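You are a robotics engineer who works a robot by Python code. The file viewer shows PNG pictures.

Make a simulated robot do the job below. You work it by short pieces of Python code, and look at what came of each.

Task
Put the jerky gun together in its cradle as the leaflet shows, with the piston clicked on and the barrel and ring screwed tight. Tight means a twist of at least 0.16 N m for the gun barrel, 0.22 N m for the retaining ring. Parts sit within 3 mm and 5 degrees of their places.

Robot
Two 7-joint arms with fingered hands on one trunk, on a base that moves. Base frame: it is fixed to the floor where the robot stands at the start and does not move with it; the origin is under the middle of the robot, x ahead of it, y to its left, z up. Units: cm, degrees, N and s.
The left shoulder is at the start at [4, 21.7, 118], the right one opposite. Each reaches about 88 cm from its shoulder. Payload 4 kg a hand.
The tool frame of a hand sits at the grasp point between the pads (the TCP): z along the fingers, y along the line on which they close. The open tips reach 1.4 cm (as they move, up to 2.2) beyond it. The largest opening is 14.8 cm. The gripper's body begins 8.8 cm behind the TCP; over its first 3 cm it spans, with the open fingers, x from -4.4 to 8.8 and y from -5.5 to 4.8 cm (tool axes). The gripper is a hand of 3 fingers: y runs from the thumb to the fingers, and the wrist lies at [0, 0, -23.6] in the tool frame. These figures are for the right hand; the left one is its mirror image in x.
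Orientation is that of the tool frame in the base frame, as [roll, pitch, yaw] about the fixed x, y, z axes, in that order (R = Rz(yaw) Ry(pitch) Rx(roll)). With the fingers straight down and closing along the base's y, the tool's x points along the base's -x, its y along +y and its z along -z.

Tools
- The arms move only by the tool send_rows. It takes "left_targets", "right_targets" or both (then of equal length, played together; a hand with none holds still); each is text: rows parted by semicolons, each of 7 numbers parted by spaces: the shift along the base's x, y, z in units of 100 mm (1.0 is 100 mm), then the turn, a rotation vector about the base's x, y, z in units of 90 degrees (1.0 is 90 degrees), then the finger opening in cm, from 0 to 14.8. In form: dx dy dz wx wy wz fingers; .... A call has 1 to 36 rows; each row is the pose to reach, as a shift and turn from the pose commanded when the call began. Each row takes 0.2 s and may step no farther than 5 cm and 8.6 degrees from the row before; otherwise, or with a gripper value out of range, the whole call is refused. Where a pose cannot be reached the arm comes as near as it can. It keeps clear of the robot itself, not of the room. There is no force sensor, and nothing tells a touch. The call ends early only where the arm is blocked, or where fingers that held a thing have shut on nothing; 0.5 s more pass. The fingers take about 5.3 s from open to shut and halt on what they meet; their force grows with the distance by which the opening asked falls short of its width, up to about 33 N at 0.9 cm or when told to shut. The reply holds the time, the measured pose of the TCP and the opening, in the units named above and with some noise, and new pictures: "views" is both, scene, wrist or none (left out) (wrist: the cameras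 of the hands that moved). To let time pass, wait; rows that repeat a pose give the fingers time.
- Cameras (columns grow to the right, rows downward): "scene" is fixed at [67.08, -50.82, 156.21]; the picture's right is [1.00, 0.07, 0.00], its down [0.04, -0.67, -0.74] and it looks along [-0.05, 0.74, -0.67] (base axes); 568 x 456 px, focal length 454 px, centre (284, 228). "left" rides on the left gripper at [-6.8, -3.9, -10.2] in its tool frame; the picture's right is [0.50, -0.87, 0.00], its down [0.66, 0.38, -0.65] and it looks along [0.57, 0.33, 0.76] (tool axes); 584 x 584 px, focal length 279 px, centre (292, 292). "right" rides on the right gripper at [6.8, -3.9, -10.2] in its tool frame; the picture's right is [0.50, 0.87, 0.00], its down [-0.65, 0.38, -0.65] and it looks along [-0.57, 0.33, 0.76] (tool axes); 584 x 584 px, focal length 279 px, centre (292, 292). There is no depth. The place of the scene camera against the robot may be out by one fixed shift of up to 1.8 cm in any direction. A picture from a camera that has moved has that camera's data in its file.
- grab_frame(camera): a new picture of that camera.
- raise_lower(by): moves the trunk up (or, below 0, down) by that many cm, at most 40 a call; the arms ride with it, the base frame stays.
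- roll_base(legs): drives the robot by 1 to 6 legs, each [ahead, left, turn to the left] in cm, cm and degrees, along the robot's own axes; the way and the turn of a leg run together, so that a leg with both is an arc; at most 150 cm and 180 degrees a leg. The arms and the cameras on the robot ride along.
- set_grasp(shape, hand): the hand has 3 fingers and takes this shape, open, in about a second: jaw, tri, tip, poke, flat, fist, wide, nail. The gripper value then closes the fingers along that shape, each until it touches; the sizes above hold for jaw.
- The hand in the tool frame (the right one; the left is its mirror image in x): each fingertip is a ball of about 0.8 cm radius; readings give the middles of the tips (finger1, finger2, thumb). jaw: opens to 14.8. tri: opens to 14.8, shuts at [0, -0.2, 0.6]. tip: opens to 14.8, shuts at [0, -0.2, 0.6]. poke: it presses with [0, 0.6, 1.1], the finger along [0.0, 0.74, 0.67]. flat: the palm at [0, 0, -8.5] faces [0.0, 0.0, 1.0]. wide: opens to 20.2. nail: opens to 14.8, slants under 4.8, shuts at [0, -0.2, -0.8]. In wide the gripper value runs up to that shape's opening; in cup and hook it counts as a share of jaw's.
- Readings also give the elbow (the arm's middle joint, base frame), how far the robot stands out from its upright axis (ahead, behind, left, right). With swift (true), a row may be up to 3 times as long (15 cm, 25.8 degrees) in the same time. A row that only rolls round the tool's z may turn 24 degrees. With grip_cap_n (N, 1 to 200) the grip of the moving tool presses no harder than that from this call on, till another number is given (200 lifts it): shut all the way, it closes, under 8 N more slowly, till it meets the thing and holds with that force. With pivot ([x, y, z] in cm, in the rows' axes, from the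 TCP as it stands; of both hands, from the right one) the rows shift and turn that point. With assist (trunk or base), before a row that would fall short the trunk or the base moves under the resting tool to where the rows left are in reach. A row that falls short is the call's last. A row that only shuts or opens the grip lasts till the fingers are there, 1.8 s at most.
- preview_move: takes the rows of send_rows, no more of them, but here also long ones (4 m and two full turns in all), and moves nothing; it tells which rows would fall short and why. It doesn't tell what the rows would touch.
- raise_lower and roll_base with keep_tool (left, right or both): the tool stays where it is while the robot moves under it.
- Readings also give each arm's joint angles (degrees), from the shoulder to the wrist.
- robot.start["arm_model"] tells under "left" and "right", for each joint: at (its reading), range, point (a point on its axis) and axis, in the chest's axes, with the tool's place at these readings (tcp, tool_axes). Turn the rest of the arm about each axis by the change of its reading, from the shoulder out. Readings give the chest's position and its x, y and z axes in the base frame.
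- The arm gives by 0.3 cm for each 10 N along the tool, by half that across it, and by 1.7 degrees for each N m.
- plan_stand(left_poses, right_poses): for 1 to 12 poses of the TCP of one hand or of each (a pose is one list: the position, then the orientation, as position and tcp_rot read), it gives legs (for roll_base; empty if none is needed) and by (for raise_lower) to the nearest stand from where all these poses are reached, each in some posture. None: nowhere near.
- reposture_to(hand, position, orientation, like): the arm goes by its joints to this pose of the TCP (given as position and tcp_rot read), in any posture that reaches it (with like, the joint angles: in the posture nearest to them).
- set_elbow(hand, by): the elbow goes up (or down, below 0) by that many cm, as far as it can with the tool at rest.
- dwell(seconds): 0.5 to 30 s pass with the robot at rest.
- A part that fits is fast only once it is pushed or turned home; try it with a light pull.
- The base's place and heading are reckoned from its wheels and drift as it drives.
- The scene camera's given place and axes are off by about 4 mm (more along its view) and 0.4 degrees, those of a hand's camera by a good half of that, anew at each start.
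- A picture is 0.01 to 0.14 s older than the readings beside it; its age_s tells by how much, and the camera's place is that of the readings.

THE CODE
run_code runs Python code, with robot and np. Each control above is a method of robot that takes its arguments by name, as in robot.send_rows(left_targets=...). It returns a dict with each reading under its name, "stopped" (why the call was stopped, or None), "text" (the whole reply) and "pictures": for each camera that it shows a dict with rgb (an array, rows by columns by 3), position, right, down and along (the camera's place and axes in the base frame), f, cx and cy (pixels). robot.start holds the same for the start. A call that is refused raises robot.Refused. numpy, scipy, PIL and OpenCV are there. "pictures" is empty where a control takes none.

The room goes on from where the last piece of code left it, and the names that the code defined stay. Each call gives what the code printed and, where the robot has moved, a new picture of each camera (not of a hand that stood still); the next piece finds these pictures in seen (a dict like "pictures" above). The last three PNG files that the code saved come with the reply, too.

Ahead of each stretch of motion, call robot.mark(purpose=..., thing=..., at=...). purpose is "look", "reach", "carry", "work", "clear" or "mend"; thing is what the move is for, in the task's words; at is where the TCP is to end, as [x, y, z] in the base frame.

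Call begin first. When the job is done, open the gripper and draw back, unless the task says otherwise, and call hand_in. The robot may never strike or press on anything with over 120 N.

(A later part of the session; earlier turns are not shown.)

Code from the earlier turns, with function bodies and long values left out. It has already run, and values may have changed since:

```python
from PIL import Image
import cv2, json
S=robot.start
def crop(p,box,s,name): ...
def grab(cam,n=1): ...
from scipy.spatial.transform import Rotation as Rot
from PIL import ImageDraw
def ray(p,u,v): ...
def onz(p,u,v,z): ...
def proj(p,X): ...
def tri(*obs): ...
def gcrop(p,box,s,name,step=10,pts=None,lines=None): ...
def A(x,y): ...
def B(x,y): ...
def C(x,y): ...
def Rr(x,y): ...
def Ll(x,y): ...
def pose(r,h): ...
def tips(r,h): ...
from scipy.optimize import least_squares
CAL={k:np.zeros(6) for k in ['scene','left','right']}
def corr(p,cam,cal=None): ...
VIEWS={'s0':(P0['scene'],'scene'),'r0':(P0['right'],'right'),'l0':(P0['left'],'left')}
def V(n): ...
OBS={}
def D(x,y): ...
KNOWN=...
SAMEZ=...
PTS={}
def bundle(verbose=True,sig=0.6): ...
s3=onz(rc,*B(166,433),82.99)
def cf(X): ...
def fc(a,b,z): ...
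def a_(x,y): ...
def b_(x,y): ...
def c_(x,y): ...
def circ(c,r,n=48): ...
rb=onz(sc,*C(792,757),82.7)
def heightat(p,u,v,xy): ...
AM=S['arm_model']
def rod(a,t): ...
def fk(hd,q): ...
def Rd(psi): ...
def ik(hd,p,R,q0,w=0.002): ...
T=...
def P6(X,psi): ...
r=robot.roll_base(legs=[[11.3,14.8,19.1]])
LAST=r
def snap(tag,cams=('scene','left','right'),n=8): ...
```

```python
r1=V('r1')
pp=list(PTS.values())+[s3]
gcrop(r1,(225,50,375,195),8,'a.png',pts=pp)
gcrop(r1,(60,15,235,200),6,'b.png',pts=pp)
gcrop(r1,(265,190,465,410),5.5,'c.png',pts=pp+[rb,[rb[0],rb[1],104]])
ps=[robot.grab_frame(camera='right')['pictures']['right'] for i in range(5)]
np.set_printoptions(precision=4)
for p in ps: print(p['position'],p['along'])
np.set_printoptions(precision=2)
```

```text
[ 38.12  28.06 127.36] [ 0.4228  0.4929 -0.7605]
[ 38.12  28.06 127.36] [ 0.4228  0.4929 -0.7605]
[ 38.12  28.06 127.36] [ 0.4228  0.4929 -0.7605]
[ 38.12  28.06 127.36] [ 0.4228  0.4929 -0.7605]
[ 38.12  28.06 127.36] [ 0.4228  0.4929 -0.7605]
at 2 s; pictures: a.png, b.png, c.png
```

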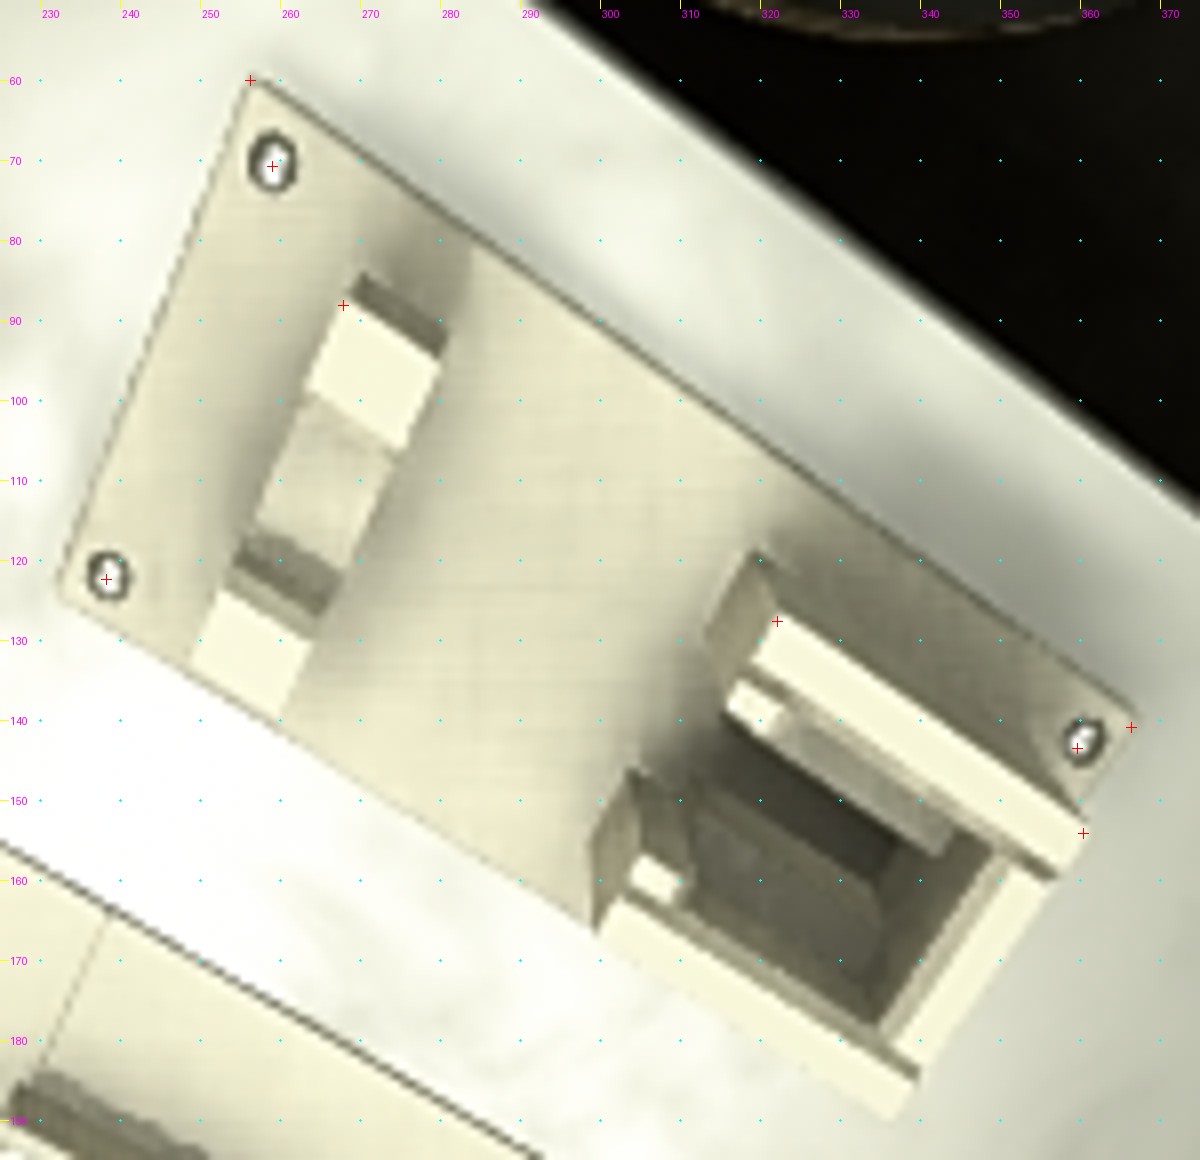

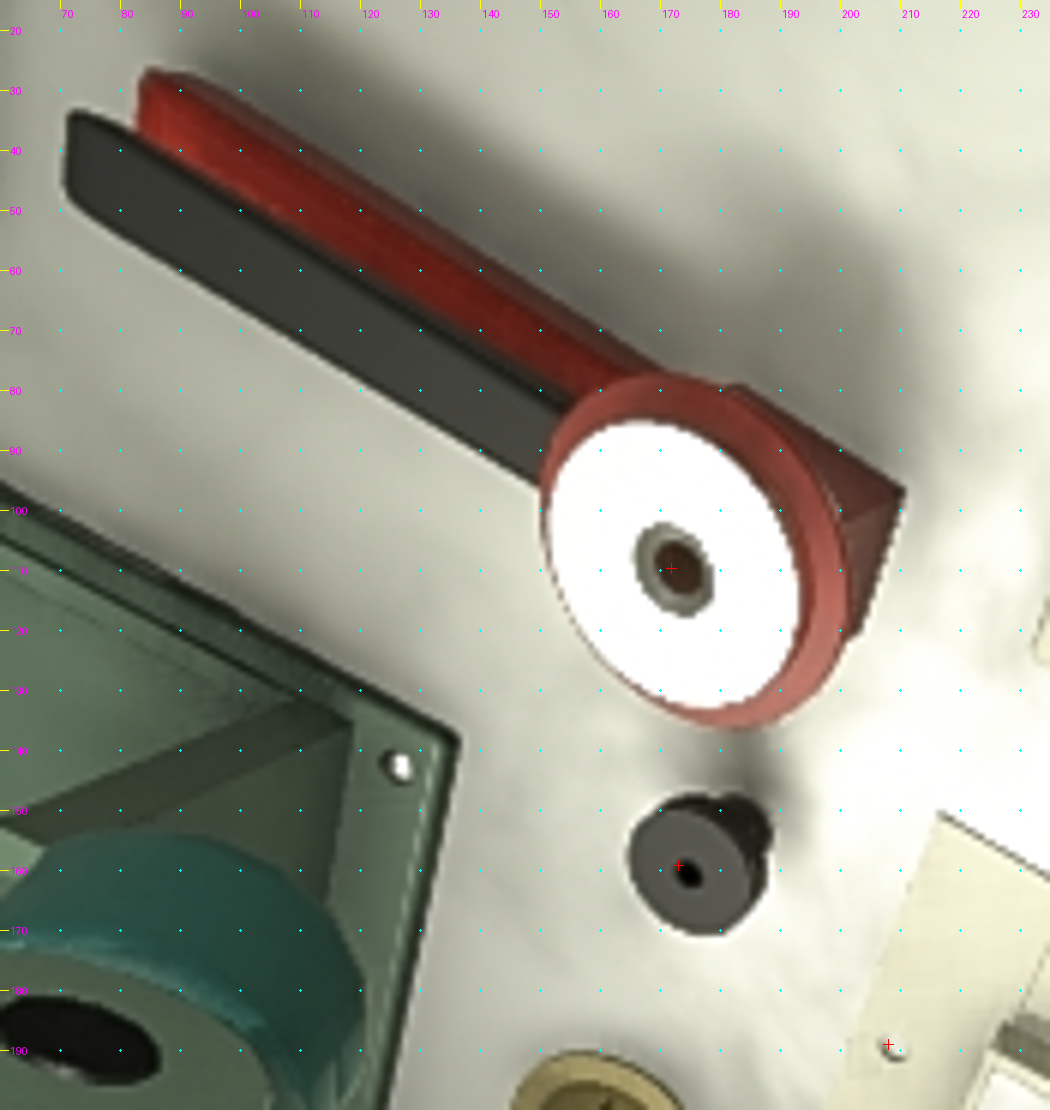

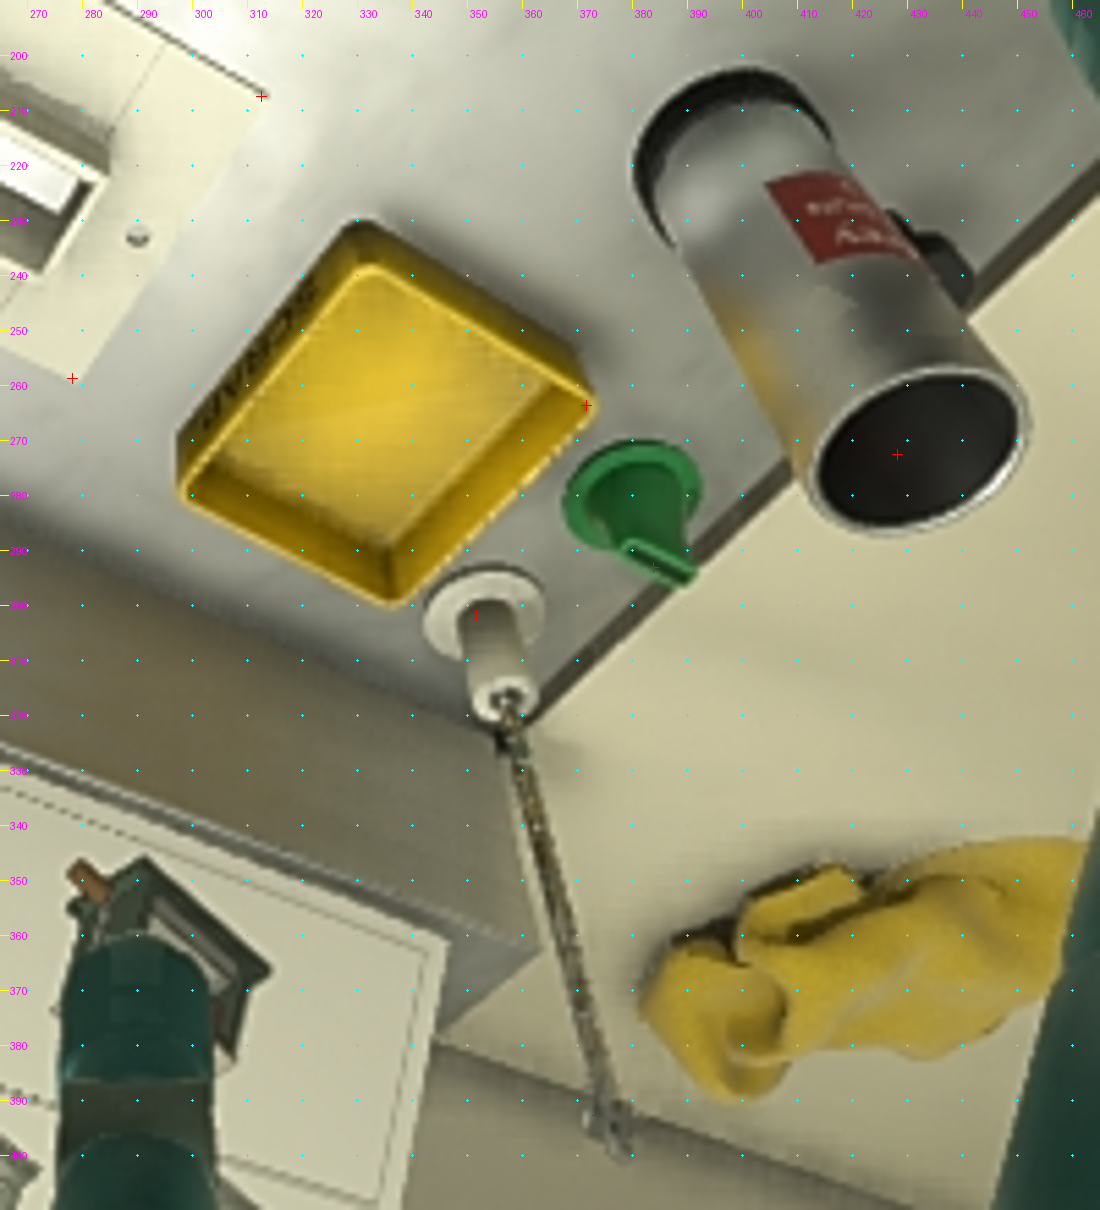

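```python
for rr,n,hd in [(S,'r0','right'),(LAST,'r1','right'),(S,'l0','left'),(LAST,'l1','left')]:
    p,R=pose(rr,hd); v=VIEWS[n][0]; print(n,R.inv().apply(v['position']-p),np.round(R.inv().apply(v['along']),4).tolist(),np.round(R.inv().apply(v['right']),4).tolist())
def ob(name,view,box,s,x,y): OBS.setdefault(name,{})[view]=(box[0]+x/s,box[1]+y/s)
for k,q in {'screw near':(273,162),'screw far':(1083,741),'screw3':(109,576),'plate corner':(251,79),'post corner':(346,299),'wall corner':(779,612),'wall far corner':(1090,824),'plate far corner':(1140,718),'w5':(892,1120),'p3':(402,453),'p5':(221,589)}.items(): ob(k,'r1',(225,50),8,*q)
OBS['screw3']['r0']=B(166,433); OBS['w5']['r0']=B(978,700); OBS['w5']['s0']=c_(432,78); OBS['p3']['r0']=B(492,387); OBS['p5']['r0']=B(346,502)
for k,q in {'head hole':(674,569),'knob':(688,873),'lid hole':(894,1048),'mtscrew':(398,766)}.items(): ob(k,'r1',(60,15),6,*q)
OBS['mtscrew']['r0']=a_(365,730)
for k,q in {'lid corner':(268,97),'lid corner2':(76,381),'barrel top':(918,451),'noz top':(659,562),'rod top':(622,1155),'rod collar':(610,1123),'holder top':(505,700),'tray corner':(594,404)}.items(): ob(k,'r1',(265,190),5.5,*q)
OBS['rod top']['s0']=C(767,102);OBS['rod collar']['s0']=C(769,137);OBS['holder top']['s0']=C(788,643)
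OBS['barrel top']['l0']=(675/5,783/5)
VN={}; ODO=np.zeros(3)
def odo(X,o,vec=False):
    R=Rot.from_euler('z',o[2],degrees=True); c=np.array([8.5,16.8,0])
    return R.apply(X) if vec else R.apply(X-c)+c+[o[0],o[1],0]
def mkview(n,cal,vn,o):
    p,c=VIEWS[n]; q=corr(p,c,{c:cal[c]+vn.get(n,0)})
    if n in('r0','l0'):
        q['position']=odo(q['position'],o)
        for k in('right','down','along'): q[k]=odo(q[k],o,True)
    return q
def V(n): return mkview(n,CAL,VN,ODO)
def bundle(verbose=True,sig=0.4):
    global ODO
    names=[k for k in OBS if len(OBS[k])>1]
    X0=[tri(*[(V(v),*uv) for v,uv in OBS[k].items()])[0] for k in names]
    cams=['scene','left','right']
    used=sorted({v for k in names for v in OBS[k]}|{k[0] for k in KNOWN}); hv=[v for v in used if v[0]!='s']
    pri=np.array([1.2]*3+[.3]*3+([.15,.15,.25]+[.17]*3)*2+[.2,.2,.3]+([.04]*3+[.08]*3)*len(hv)); n0=len(pri)
    def f(x,det=False):
        cal={c:x[6*i:6*i+6] for i,c in enumerate(cams)}; o=x[18:21]; vn=dict(zip(hv,x[21:n0].reshape(-1,6)))
        vs={n:mkview(n,cal,vn,o) for n in used}
        X=dict(zip(names,x[n0:].reshape(-1,3))); res=[x[:n0]/pri]; d={}
        for k in names:
            for v,uv in OBS[k].items():
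                e=proj(vs[v],X[k])-uv; res.append(e/sig)
                if det: d.setdefault(k,[]).append((v,np.round(e,1).tolist()))
        for v,Y,uv in KNOWN:
            e=proj(vs[v],odo(Y,o) if v=='s0' else Y)-uv; res.append(e/0.7)
            if det: d.setdefault('known',[]).append((v,np.round(e,1).tolist()))
        for g in SAMEZ:
            g=[a for a in g if a in X]
            for a in g[1:]: res.append([(X[a][2]-X[g[0]][2])/0.03])
        if det: return X,d,cal,o,vn
        return np.concatenate(res)
    x0=np.concatenate([CAL[c] for c in cams]+[ODO]+[VN.get(v,np.zeros(6)) for v in hv]+X0)
    s=least_squares(f,x0,loss='soft_l1',f_scale=2,max_nfev=15)
    X,d,cal,ODO,vn=f(s.x,True); PTS.update(X); CAL.update(cal); VN.update(vn)
    print(CAL,ODO,VN)
    if verbose:
        for k in X: print(k,X[k],cf(X[k]),d[k])
        print(d['known'])
SAMEZ[0].append('screw3'); SAMEZ[3].append('w5'); SAMEZ.append(['post corner','p3','p5'])
bundle()
```

```text
r0 [  6.75  -3.87 -10.24] [-0.5672, 0.3279, 0.7555] [0.5003, 0.8658, -0.0002]
r1 [  6.67  -3.86 -10.18] [-0.5672, 0.3281, 0.7554] [0.5024, 0.8647, 0.0016]
l0 [ -6.7   -3.97 -10.05] [0.566, 0.3293, 0.7558] [0.5002, -0.8659, 0.0029]
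l1 [ -6.99  -3.95 -10.04] [0.5666, 0.3258, 0.7568] [0.4994, -0.8663, -0.001]
{'scene': array([ 1.2 ,  1.55,  0.54, -0.07,  0.15, -0.07]), 'left': array([ 0.06, -0.02, -0.17,  0.19,  0.  , -0.01]), 'right': array([ 0.07, -0.15,  0.19,  0.26,  0.12, -0.01])} [-0.05 -0.02  0.27] {'l0': array([ 0.  , -0.  , -0.  ,  0.04,  0.  , -0.  ]), 'r0': array([ 0.  , -0.01,  0.  ,  0.02,  0.02, -0.03]), 'r1': array([ 0.  , -0.  ,  0.  ,  0.03,  0.01,  0.03])}
screw near [42.01 26.51 83.  ] [-3.26  0.11 83.  ] [('s0', [0.2, 0.1]), ('r0', [0.1, -0.1]), ('r1', [0.0, -0.0])]
screw far [36.74 41.61 83.  ] [-3.33 16.1  83.  ] [('s0', [0.3, -0.4]), ('r0', [0.2, -0.3]), ('l0', [-0.1, -0.1]), ('r1', [-0.0, -0.1])]
plate corner [41.57 25.58 82.84] [-3.98 -0.63 82.84] [('s0', [-0.1, -0.2]), ('r0', [-0.1, 0.3]), ('r1', [0.0, -0.1])]
lid corner [47.8  45.12 82.56] [ 8.26 15.84 82.56] [('s0', [-0.1, -0.1]), ('r0', [0.0, 0.2]), ('r1', [-0.0, -0.1])]
lid hole [58.68 31.92 82.56] [14.26 -0.19 82.56] [('s0', [0.2, 0.1]), ('r0', [0.1, -0.1]), ('r1', [-0.0, -0.0])]
head hole [50.98 23.03 90.77] [ 4.09 -6.09 90.77] [('s0', [-0.1, 0.0]), ('r0', [-0.0, 0.0]), ('r1', [0.0, 0.0])]
knob [57.46 25.99 86.09] [11.18 -5.4  86.09] [('s0', [0.1, 0.0]), ('r0', [0.2, -0.0]), ('r1', [-0.1, -0.1])]
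post corner [41.91 28.45 87.5 ] [-2.73  1.98 87.5 ] [('s0', [0.0, -0.1]), ('r0', [0.0, -0.0]), ('r1', [-0.0, -0.0])]
wall corner [39.46 35.4  88.77] [-2.79  9.35 88.77] [('s0', [0.2, 0.0]), ('r0', [-0.0, 0.0]), ('r1', [0.1, -0.1])]
lid corner2 [59.05 48.97 82.56] [20.15 15.82 82.56] [('s0', [-0.1, 0.1]), ('r0', [-0.2, 0.3]), ('r1', [0.3, -0.1])]
barrel top [38.21 55.98 97.95] [ 2.72 29.22 97.95] [('s0', [-0.0, -0.3]), ('l0', [0.1, 0.3]), ('r1', [-0.7, 0.0])]
noz top [46.75 65.24 87.28] [13.8  35.2  87.28] [('s0', [-0.2, 0.6]), ('l0', [0.1, -0.2]), ('r1', [0.4, 0.6])]
tray corner [45.4  59.06 85.74] [10.52 29.8  85.74] [('s0', [-0.2, 0.1]), ('l0', [-0.1, -0.0]), ('r1', [0.1, -0.0])]
wall far corner [37.45 40.98 88.77] [-2.87 15.28 88.77] [('s0', [-0.0, -0.2]), ('l0', [0.1, -0.1]), ('r1', [0.2, 0.1])]
plate far corner [35.8  41.99 82.85] [-4.11 16.77 82.85] [('s0', [-0.1, 0.3]), ('l0', [-0.1, 0.1]), ('r1', [-0.2, -0.0])]
piston top [69.2  -4.08 84.13] [ 12.52 -37.65  84.13] [('s0', [-0.0, 0.0]), ('r0', [0.0, 0.0])]
orange top [75.97 -1.41 87.51] [ 19.79 -37.33  87.51] [('s0', [-0.0, 0.1]), ('r0', [0.0, 0.1])]
screw3 [48.06 28.63 83.  ] [ 3.15  0.15 83.  ] [('r1', [-0.0, -0.0]), ('r0', [0.0, 0.0])]
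w5 [42.55 42.84 88.78] [ 2.55 15.38 88.78] [('r1', [0.0, 0.4]), ('r0', [-0.2, -0.4]), ('s0', [-0.3, 0.1])]
p3 [42.56 30.33 87.5 ] [-1.5   3.55 87.5 ] [('r1', [-0.1, 0.1]), ('r0', [0.1, -0.2])]
p5 [45.85 29.82 87.5 ] [ 1.45  2.   87.5 ] [('r1', [0.1, -0.0]), ('r0', [-0.1, 0.1])]
mtscrew [62.03 20.01 83.15] [ 13.57 -12.54  83.15] [('r1', [-0.0, 0.0]), ('r0', [0.0, -0.0])]
rod top [ 54.19  67.4  105.09] [ 21.55  34.83 105.09] [('r1', [0.0, 0.0]), ('s0', [-0.0, 0.0])]
rod collar [ 54.25  67.28 104.13] [ 21.56  34.69 104.13] [('r1', [-0.0, -0.1]), ('s0', [0.1, -0.2])]
holder top [54.35 67.58 87.  ] [21.75 34.95 87.  ] [('r1', [0.0, -0.3]), ('s0', [0.2, -0.3])]
[('s0', [-0.1, 0.7]), ('s0', [-0.2, 0.3]), ('s0', [0.2, -0.3]), ('s0', [-0.4, 0.2]), ('s0', [0.2, -0.2])]
at 2 s; pictures: none, as the robot has not moved
```

```python
from scipy.ndimage import map_coordinates
e1=PTS['screw far']-PTS['screw near']; e1[2]=0; e1/=np.linalg.norm(e1); e2=np.array([e1[1],-e1[0],0]); HEAD=np.degrees(np.arctan2(e2[1],e2[0])); print(HEAD)
O=(PTS['screw3']+PTS['screw near'])/2; O[2]=0
def rect(p,a0,a1,b0,b1,z,s=50,name=None,grid=1):
    # image: columns = a (e2), rows = -b (e1 up)
    aa,bb=np.meshgrid(a0+(np.arange(int((a1-a0)*s))+.5)/s,b1-(np.arange(int((b1-b0)*s))+.5)/s)
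    X=O+aa[...,None]*e2+bb[...,None]*e1+[0,0,z]; uv=proj(p,X)-.5
    im=Image.fromarray(cv2.remap(p['rgb'],uv[...,0].astype('f4'),uv[...,1].astype('f4'),cv2.INTER_CUBIC)); d=ImageDraw.Draw(im)
    for a in np.arange(np.ceil(a0),a1,grid):
        d.text(((a-a0)*s,0),'%g'%a,fill=(255,0,255))
        for b in np.arange(np.ceil(b0),b1,grid):
            x,y=(a-a0)*s,(b1-b)*s; d.line([x-3,y,x+3,y],fill=(255,0,0)); d.line([x,y-3,x,y+3],fill=(255,0,0))
    for b in np.arange(np.ceil(b0),b1,grid): d.text((0,(b1-b)*s),'%g'%b,fill=(255,0,255))
    if name: im.save(name)
    return im
def side(ims,name):
    W=sum(i.width for i in ims);H=max(i.height for i in ims); o=Image.new('RGB',(W,H));x=0
    for i in ims: o.paste(i,(x,0)); x+=i.width
    o.save(name)
side([rect(V(n),-4,4,8,17,88.77,80) for n in('r0','r1')],'a.png')
def edges(p,c,r,angs=None,w=3,minq=8):
    img=p['rgb'].astype(float); out=[]
    for t in np.radians(angs if angs is not None else np.arange(0,360,6)):
        u=np.cos(t)*e2+np.sin(t)*e1; tg=-np.sin(t)*e2+np.cos(t)*e1
        q=proj(p,c+r*u); d=proj(p,c+r*u+.01*tg)-q; n=np.array([d[1],-d[0]]); n/=np.linalg.norm(n)
        s=np.arange(-w,w+.01,.1); xy=q+s[:,None]*n-.5
        if xy.min()<1 or xy[:,0].max()>img.shape[1]-2 or xy[:,1].max()>img.shape[0]-2: continue
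        smp=lambda P:np.stack([map_coordinates(img[...,k],[P[:,1],P[:,0]],order=1) for k in range(3)],1)
        g=np.linalg.norm(smp(xy+.6*n)-smp(xy-.6*n),axis=1); i=g.argmax()
        if g[i]>minq and 0<i<len(s)-1:
            m=(g>.7*g[i])&(abs(s-s[i])<1); out.append(q+np.average(s[m],weights=g[m]-.7*g[i])*n)
    return np.array(out)
def fitcirc(views,c,r,fixz=False,fixr=False,w=3,it=2,angs=None,minq=8):
    x=np.array([*c,r],float)
    for _ in range(it):
        E=[(p,edges(p,x[:3],x[3],(angs[i] if angs else None),w,minq)) for i,p in enumerate(views)]
        def f(y):
            res=[]
            for p,uv in E:
                X=np.array([onz(p,*q,y[2]) for q in uv]); sc_=p['f']/np.linalg.norm(y[:3]-p['position'])
                res.append((np.linalg.norm(X[:,:2]-y[:2],axis=1)-y[3])*sc_)
            return np.concatenate(res+[[(y[2]-c[2])*(1e4 if fixz else .01),(y[3]-r)*(1e4 if fixr else .01)]])
        s=least_squares(f,x,loss='cauchy',f_scale=.4); x=s.x; w=max(1.5,w/2)
    print('circle',x,'cf',cf(x[:3]),'n',[len(e[1]) for e in E],'med',np.median(abs(s.fun)).round(2)); return x
hx=fitcirc([V('r0'),V('r1'),V('s0')],PTS['head hole'],2.2,w=1.5)
fl=fitcirc([V('r1')],hx[:3]-[0,0,1],2.8,angs=[np.arange(0,260,6)],fixz=True,w=2)
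bx=fitcirc([V('l0'),V('r1'),V('s0')],PTS['barrel top'],2.2,w=1.5)
side([rect(V(n),0,8,-20,-2,z,50) for n,z in(('r1',88.15),('r0',88.15),('r1',82.25))],'b.png')
side([rect(V(n),0,8,-10,-2,z,70) for n,z in(('r1',hx[2]),('r1',hx[2]-1))],'c.png')
```

```text
19.22326001206562
circle [50.98 23.06 90.78  2.2 ] cf [ 4.13 -6.22 90.78] n [60, 58, 59] med 0.19
circle [50.94 23.08 89.78  2.78] cf [ 4.1  -6.18 89.78] n [41] med 0.1
circle [38.17 56.14 97.86  2.24] cf [ 2.93 29.23 97.86] n [42, 60, 59] med 0.24
at 2 s; pictures: a.png, b.png, c.png
```

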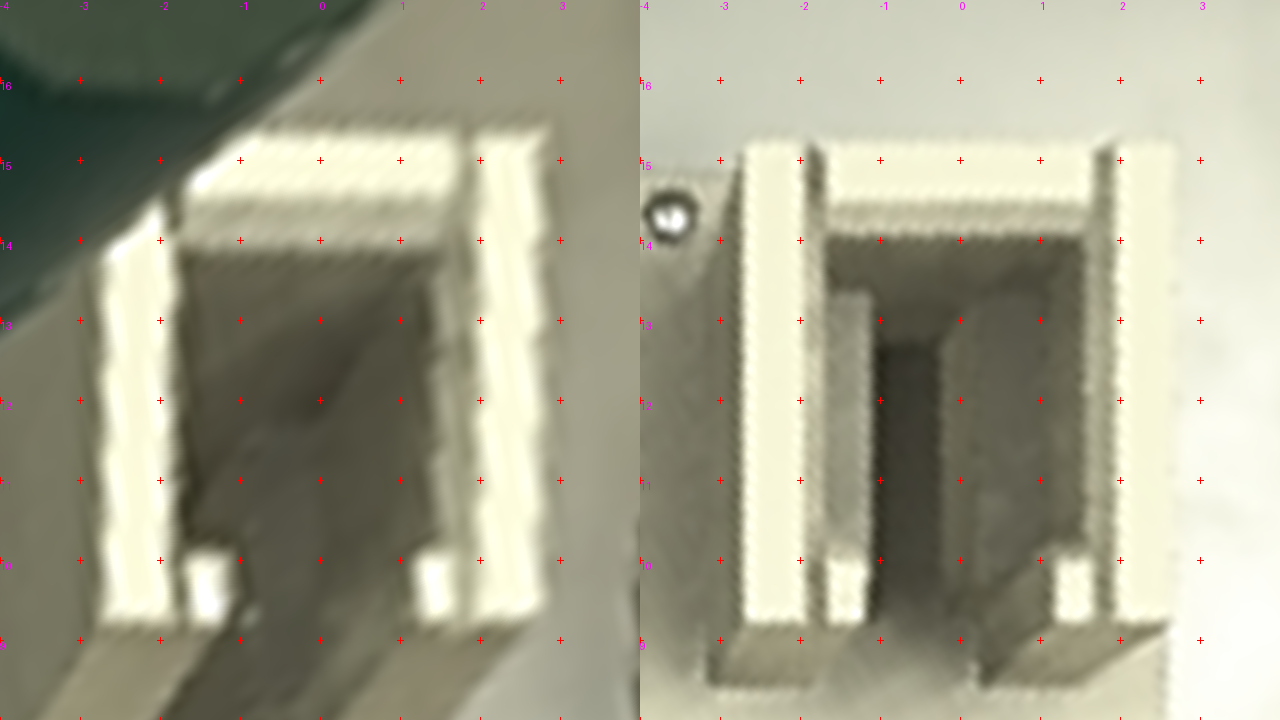

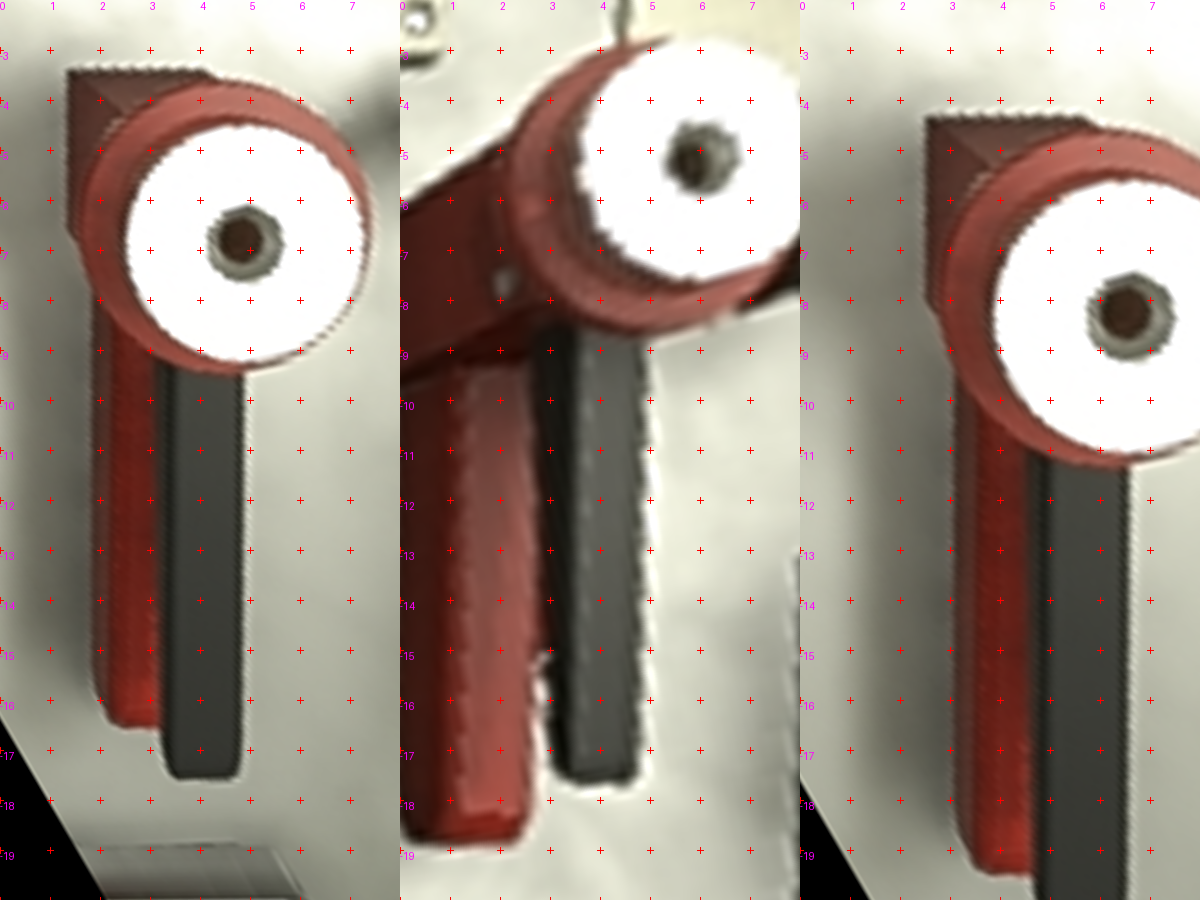

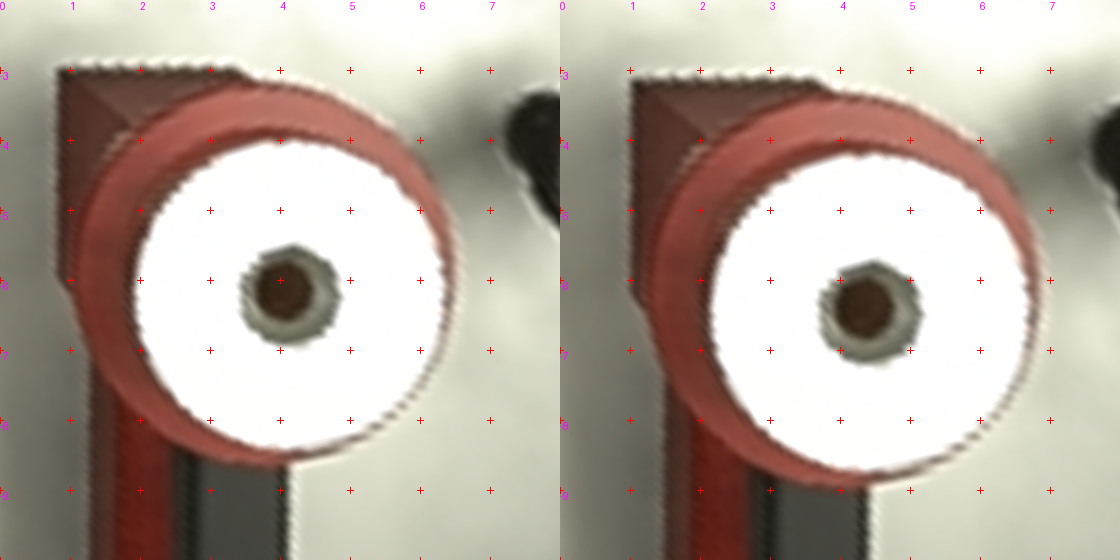

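```python
def mount(hd):
    sg=1 if hd=='right' else -1
    al=np.array([-.567*sg,.3274,.7559]); al/=np.linalg.norm(al); ri=np.array([.5,.866*sg,0]); ri/=np.linalg.norm(ri)
    return np.array([6.755*sg,-3.9,-10.2]),np.stack([ri,np.cross(al,ri),al],1)
def toolpose(p,hd):
    t,M=mount(hd); R=Rot.from_matrix(np.stack([p['right'],p['down'],p['along']],1)@M.T); return p['position']-R.apply(t),R
def Rc(psi,tilt=(0,0)): return Rot.from_rotvec(np.radians(tilt[0]*e2+tilt[1]*e1))*Rd(psi+HEAD)
def decomp(R):
    z=R.apply([0,0,1]); ax_=np.cross([0,0,-1],z); s=np.linalg.norm(ax_); rv=ax_/max(s,1e-9)*np.arcsin(s)
    y=(Rot.from_rotvec(-rv)*R).apply([0,1,0]); return np.degrees(np.arctan2(-y@e2,y@e1)),np.degrees([rv@e2,rv@e1])
# state vector: a,b,z,psi,tilt_a,tilt_b,width in the cradle frame
CMD={}
for hd in('left','right'):
    p,R=toolpose(VIEWS[hd[0]+'1'][0],hd); ps,tl_=decomp(R); CMD[hd]=np.array([*cf(p),ps,*tl_,14.8]); print(hd,CMD[hd])
def plan(hd,wps,acc=60):
    # wps: dicts with any of a,b,z,psi,ta,tb,w and v (cm/s), om (deg/s), r (blend cm)
    P=[CMD[hd].copy()]; vs=[];oms=[];rs=[0]
    for w in wps:
        x=P[-1].copy()
        for i,k in enumerate(['a','b','z','psi','ta','tb','w']):
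            if k in w: x[i]=w[k]
            if 'd'+k in w: x[i]+=w['d'+k]
        P.append(x); vs.append(w.get('v',18)); oms.append(w.get('om',40)); rs.append(w.get('r',0))
    pts=[P[0]];lim=[]
    n=len(P); L=[max(np.linalg.norm((P[i+1]-P[i])[:3]),1e-6) for i in range(n-1)]
    for i in range(n-1):
        f0=min(rs[i]/L[i],.5) if i>0 else 0; f1=1-min(rs[i+1]/L[i],.5) if i<n-2 else 1
        for t in np.linspace(f0,f1,61)[1:]: pts.append(P[i]+t*(P[i+1]-P[i])); lim.append((vs[i],oms[i]))
        if i<n-2 and rs[i+1]>0:
            a0=pts[-1]; a2=P[i+1]+min(rs[i+1]/L[i+1],.5)*(P[i+2]-P[i+1])
            for t in np.linspace(0,1,31)[1:]:
                pts.append((1-t)**2*a0+2*t*(1-t)*P[i+1]+t*t*a2); lim.append((vs[i]*(1-t)+vs[i+1]*t,min(oms[i],oms[i+1])))
    pts=np.array(pts);lim=np.array(lim); d=np.diff(pts,axis=0)
    dl=np.linalg.norm(d[:,:3],axis=1); da=np.linalg.norm(d[:,3:6],axis=1)
    dt=np.maximum.reduce([dl/lim[:,0],da/lim[:,1],abs(d[:,6])/2.8,np.full(len(d),1e-7)])
    ds=np.sqrt(dl**2+(da*.2)**2+d[:,6]**2)+1e-7; vm=ds/dt
    v=np.concatenate([[0],np.maximum(vm[1:],vm[:-1]),[0]])
    for i in range(len(ds)): v[i+1]=min(v[i+1],np.sqrt(v[i]**2+2*acc*ds[i]))
    for i in range(len(ds)-1,-1,-1): v[i]=min(v[i],np.sqrt(v[i+1]**2+2*acc*ds[i]))
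    dt=np.maximum(dt,2*ds/(v[1:]+v[:-1])); t=np.concatenate([[0],np.cumsum(dt)]); N=max(1,int(np.ceil(t[-1]/.2)))
    ts=np.linspace(0,t[-1],N+1)[1:]
    return np.stack([np.interp(ts,t,pts[:,k]) for k in range(7)],1)
def rowtext(hd,X):
    c=CMD[hd]; R0=Rc(c[3],c[4:6]); out=[]
    for x in X:
        d=(fc(*x[:3])-fc(*c[:3]))/10; w=np.degrees((Rc(x[3],x[4:6])*R0.inv()).as_rotvec())/90
        out.append(' '.join('%.5f'%v for v in [*d,*w,min(14.8,max(0,x[6]))]))
    return ';'.join(out)
def status(r,hds):
    for hd in hds:
        p,R=pose(r,hd); ps,t=decomp(R)
        q=robot.grab_frame(camera=hd)['pictures'][hd]; p2,R2=toolpose(q,hd); ps2,t2=decomp(R2)
        print(hd,'cmd',CMD[hd],'\n   read',cf(p),round(ps,2),t,'w',r[hd+'_width'],'| cam',cf(p2),round(ps2,2),t2,'\n   tips',r[hd+'_fingertips'],'q',r[hd+'_joint angles'])
    print('   t',r['clock'],'stopped',r['stopped'],'chest',r['chest position'])
def play(trs,quiet=False,**kw):
    global LAST
    N=max(len(x) for x in trs.values())
    trs={h:np.concatenate([x,np.repeat(x[-1:],N-len(x),0)]) for h,x in trs.items()}
    for i in range(0,N,36):
        r=robot.send_rows(**{h+'_targets':rowtext(h,x[i:i+36]) for h,x in trs.items()},**kw); LAST=r
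        for h,x in trs.items(): CMD[h]=x[i:i+36][-1].copy()
        if r['stopped']: print('STOPPED',r['text']); status(r,trs); raise RuntimeError('stopped')
    if not quiet: status(r,trs)
    return r
def go(hd,*wps,quiet=False,**kw): return play({hd:plan(hd,wps)},quiet,**kw)
def prev(hd,*wps):
    X=plan(hd,wps); n=len(X)
    if n>36: X=X[np.linspace(0,n-1,36).round().astype(int)]
    print(n,'rows:',robot.preview_move(**{hd+'_targets':rowtext(hd,X)})['text'])
def grip(hd,w,n=1,quiet=False,**kw):
    x=CMD[hd].copy(); x[6]=w; return play({hd:np.array([x]*n)},quiet,**kw)
def mark(pu,th,a,b,z): robot.mark(purpose=pu,thing=th,at=[round(float(v),2) for v in fc(a,b,z)])
AX=np.array([-0.02,12.23])
W=[dict(a=4.13,b=-6.22,z=100,psi=60,ta=0,tb=0,w=8.6,r=4),dict(z=94,w=7.6,v=12)]
prev('right',*W); print(plan('right',W))
```

```text
left [ -7.    48.72 109.59   0.31  -0.3    0.16  14.8 ]
right [  0.32   6.62 117.11   0.23  -0.26   0.31  14.8 ]
15 rows: every row is in reach
right fingertips at the last pose, as now bent (base frame): [[45.4, 16.4, 93.6], [48.1, 30.4, 93.6], [58.8, 21.1, 93.5]]
[[  0.48   6.07 116.38   2.78  -0.25   0.3   14.54]
 [  0.81   4.97 114.91   7.91  -0.23   0.27  14.  ]
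 [  1.13   3.86 113.44  13.05  -0.2    0.25  13.47]
 [  1.46   2.76 111.97  18.19  -0.18   0.22  12.94]
 [  1.79   1.66 110.49  23.34  -0.16   0.19  12.4 ]
 [  2.12   0.55 109.02  28.48  -0.14   0.17  11.87]
 [  2.45  -0.55 107.55  33.62  -0.11   0.14  11.34]
 [  2.77  -1.66 106.08  38.76  -0.09   0.11  10.8 ]
 [  3.1   -2.76 104.61  43.9   -0.07   0.08  10.27]
 [  3.43  -3.87 103.14  49.05  -0.05   0.06   9.74]
 [  3.74  -4.9  101.56  53.88  -0.03   0.03   9.2 ]
 [  3.99  -5.75  99.69  57.83  -0.01   0.01   8.67]
 [  4.13  -6.21  97.36  59.96  -0.     0.     8.16]
 [  4.13  -6.22  95.07  60.     0.     0.     7.78]
 [  4.13  -6.22  94.    60.     0.     0.     7.6 ]]
at 2 s; pictures: scene
```

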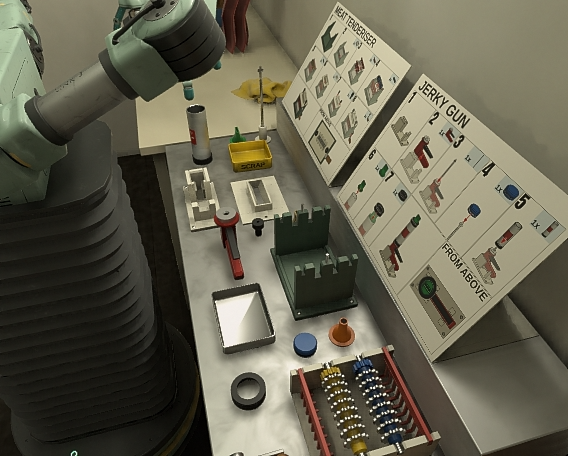

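```python
mark('reach','jerky gun handle',4.13,-6.22,90)
go('right',*W); snap('2',('scene','right'))
gcrop(V('s2'),(150,90,310,290),5.5,'a.png',pts=list(tips(LAST,'right')))
h2=fitcirc([V('r2')],hx[:3],2.2,fixz=True,w=4)
h2=fitcirc([V('r2')],hx[:3],2.2,fixr=True,w=4)
gcrop(V('r2'),(100,0,484,400),2.8,'b.png',step=20,pts=list(PTS.values()),lines=[circ(hx[:3],2.2),circ(hx[:3]-[0,0,1],2.8),circ(hx[:3]-[0,0,1.5],2.8)])
```

```text
right cmd [ 4.13 -6.22 94.   60.    0.    0.    7.6 ] 
   read [ 3.76 -6.47 94.04] 59.68 [0.07 0.31] w 7.6 | cam [ 3.93 -6.54 94.18] 59.67 [-0.06  0.3 ] 
   tips [[4.03, 2.33, 0.59], [-4.01, 2.32, 0.63], [0.02, -4.62, 0.57]] q [94.6, 27.4, -96.0, 116.2, -119.7, 102.0, 87.3]
   t 6.1 stopped None chest [9.05, 16.84, 117.87]
circle [51.   23.15 90.78  2.19] cf [ 4.18 -6.14 90.78] n [58] med 0.13
circle [50.99 23.17 90.74  2.2 ] cf [ 4.18 -6.12 90.74] n [58] med 0.13
at 6 s; pictures: scene, right, a.png, b.png
```

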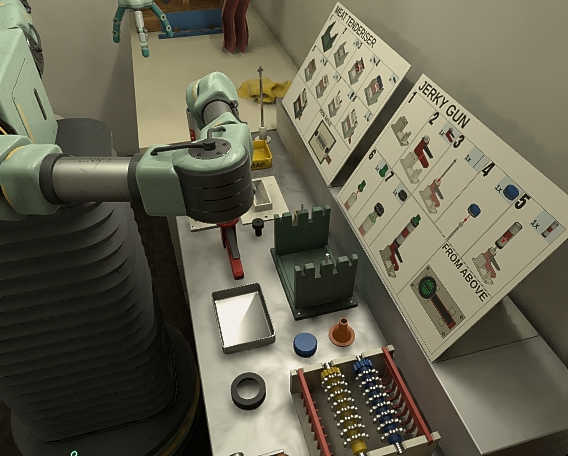

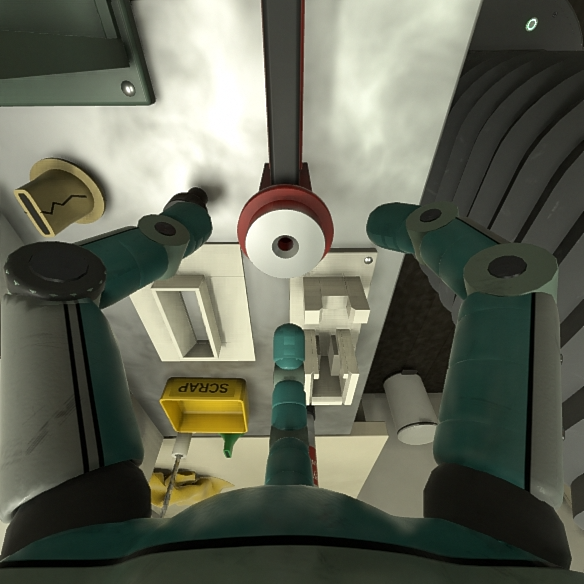

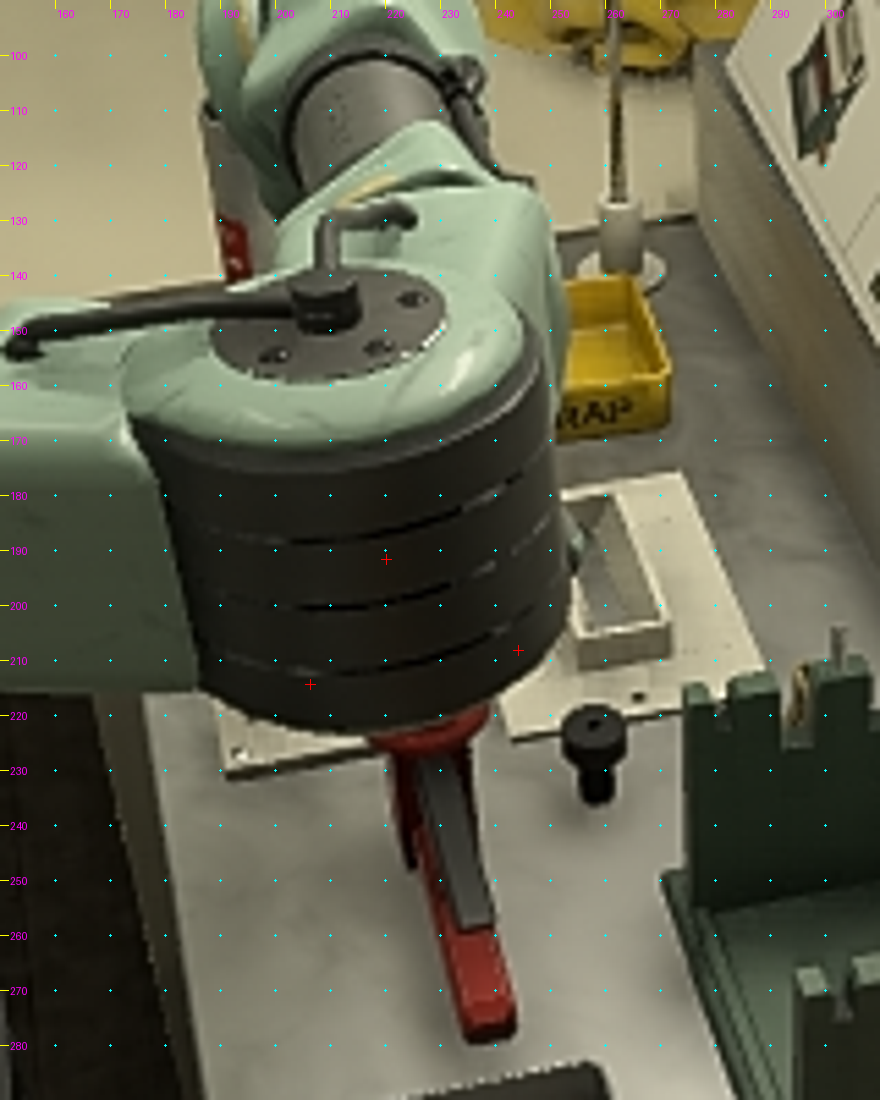

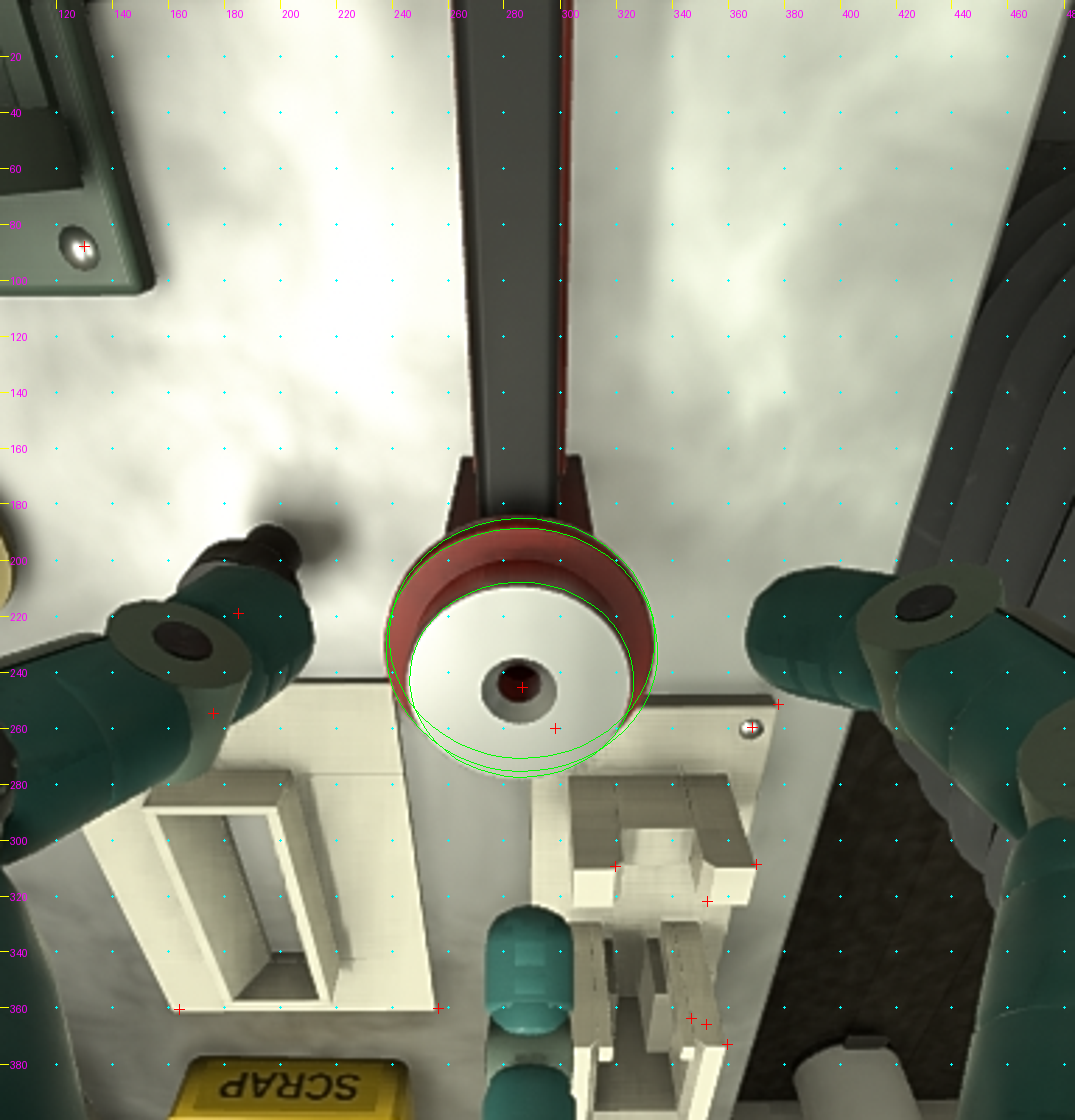

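```python
for k,q in {'screw near':(751,728),'plate corner':(778,705),'post corner':(756,868),'p5':(615,869),'p3':(703,906),'wall corner':(726,1047),'lid corner':(438,1011),'lid corner2':(172,1010),'mtscrew':(79,248)}.items(): ob(k,'r2',(100,0),2.8,*q)
OBS['head hole']['r2']=tuple(proj(V('r2'),h2[:3]))
def intool(view,hd):
    p=V(view); t,R=toolpose(VIEWS[view][0],hd); q=dict(p); q['position']=R.inv().apply(p['position']-t)
    for k in('right','down','along'): q[k]=R.inv().apply(p[k])
    return q
bundle(False)
for view,qs in (('r2',[(429,215),(507,266),(385,224)]),('r1',[(500,189),(527,265)])):
    q=intool(view,'right'); u=np.array([.866,.5,0]); n=np.array([.5,-.866,0])
    for i,uv in enumerate(qs):
        o,d=ray(q,*uv); off=[.85,.95,0][i]; X=o+d*(off-o@n)/(d@n); print(view,X@u,X[2])
q=intool('r2','right'); print(proj(q,np.array(LAST['right_fingertips'])))
h2=fitcirc([V('r2'),V('r1')],hx[:3],2.2,w=4)
for k in ['screw near','screw far','screw3','wall corner','w5','wall far corner']: print(k,cf(PTS[k]))
side([rect(V('r2'),0,8,-20,-2,88.15,60),rect(V('r2'),-4,4,8,17,PTS['w5'][2],80)],'a.png')
gcrop(q,(140,180,460,400),4,'b.png',step=20,pts=np.array(LAST['right_fingertips']))
```

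```text
{'scene': array([ 1.12,  1.42,  0.74, -0.07,  0.22, -0.13]), 'left': array([ 0.11, -0.07, -0.21,  0.25,  0.01, -0.01]), 'right': array([ 0.06, -0.14,  0.27,  0.2 ,  0.11, -0.04])} [-0.01  0.08  0.26] {'l0': array([ 0.01, -0.  , -0.01,  0.05,  0.  , -0.  ]), 'r0': array([ 0.01, -0.01, -0.  ,  0.01,  0.02, -0.02]), 'r1': array([-0.01,  0.01, -0.01,  0.02, -0.02,  0.03]), 'r2': array([ 0.  , -0.01,  0.02,  0.01,  0.02, -0.02])}
r2 5.81419537618979 -1.2224913503368278
r2 6.348658226265579 -4.6224280347962745
r2 4.577274069927757 0.7969185872017821
r1 7.771673403153815 -1.5505760747069957
r1 6.649072951901928 -4.8206637927006
[[388.14 225.54]
 [290.35 335.82]
 [192.52 225.42]]
circle [51.01 23.12 90.88  2.17] cf [ 4.18 -6.17 90.88] n [59, 59] med 0.13
screw near [-3.09  0.01 83.1 ]
screw far [-3.1  15.95 83.1 ]
screw3 [ 3.3   0.03 83.1 ]
wall corner [-2.6   9.21 88.88]
w5 [ 2.76 15.2  88.89]
wall far corner [-2.65 15.13 88.87]
at 6 s; pictures: a.png, b.png
```

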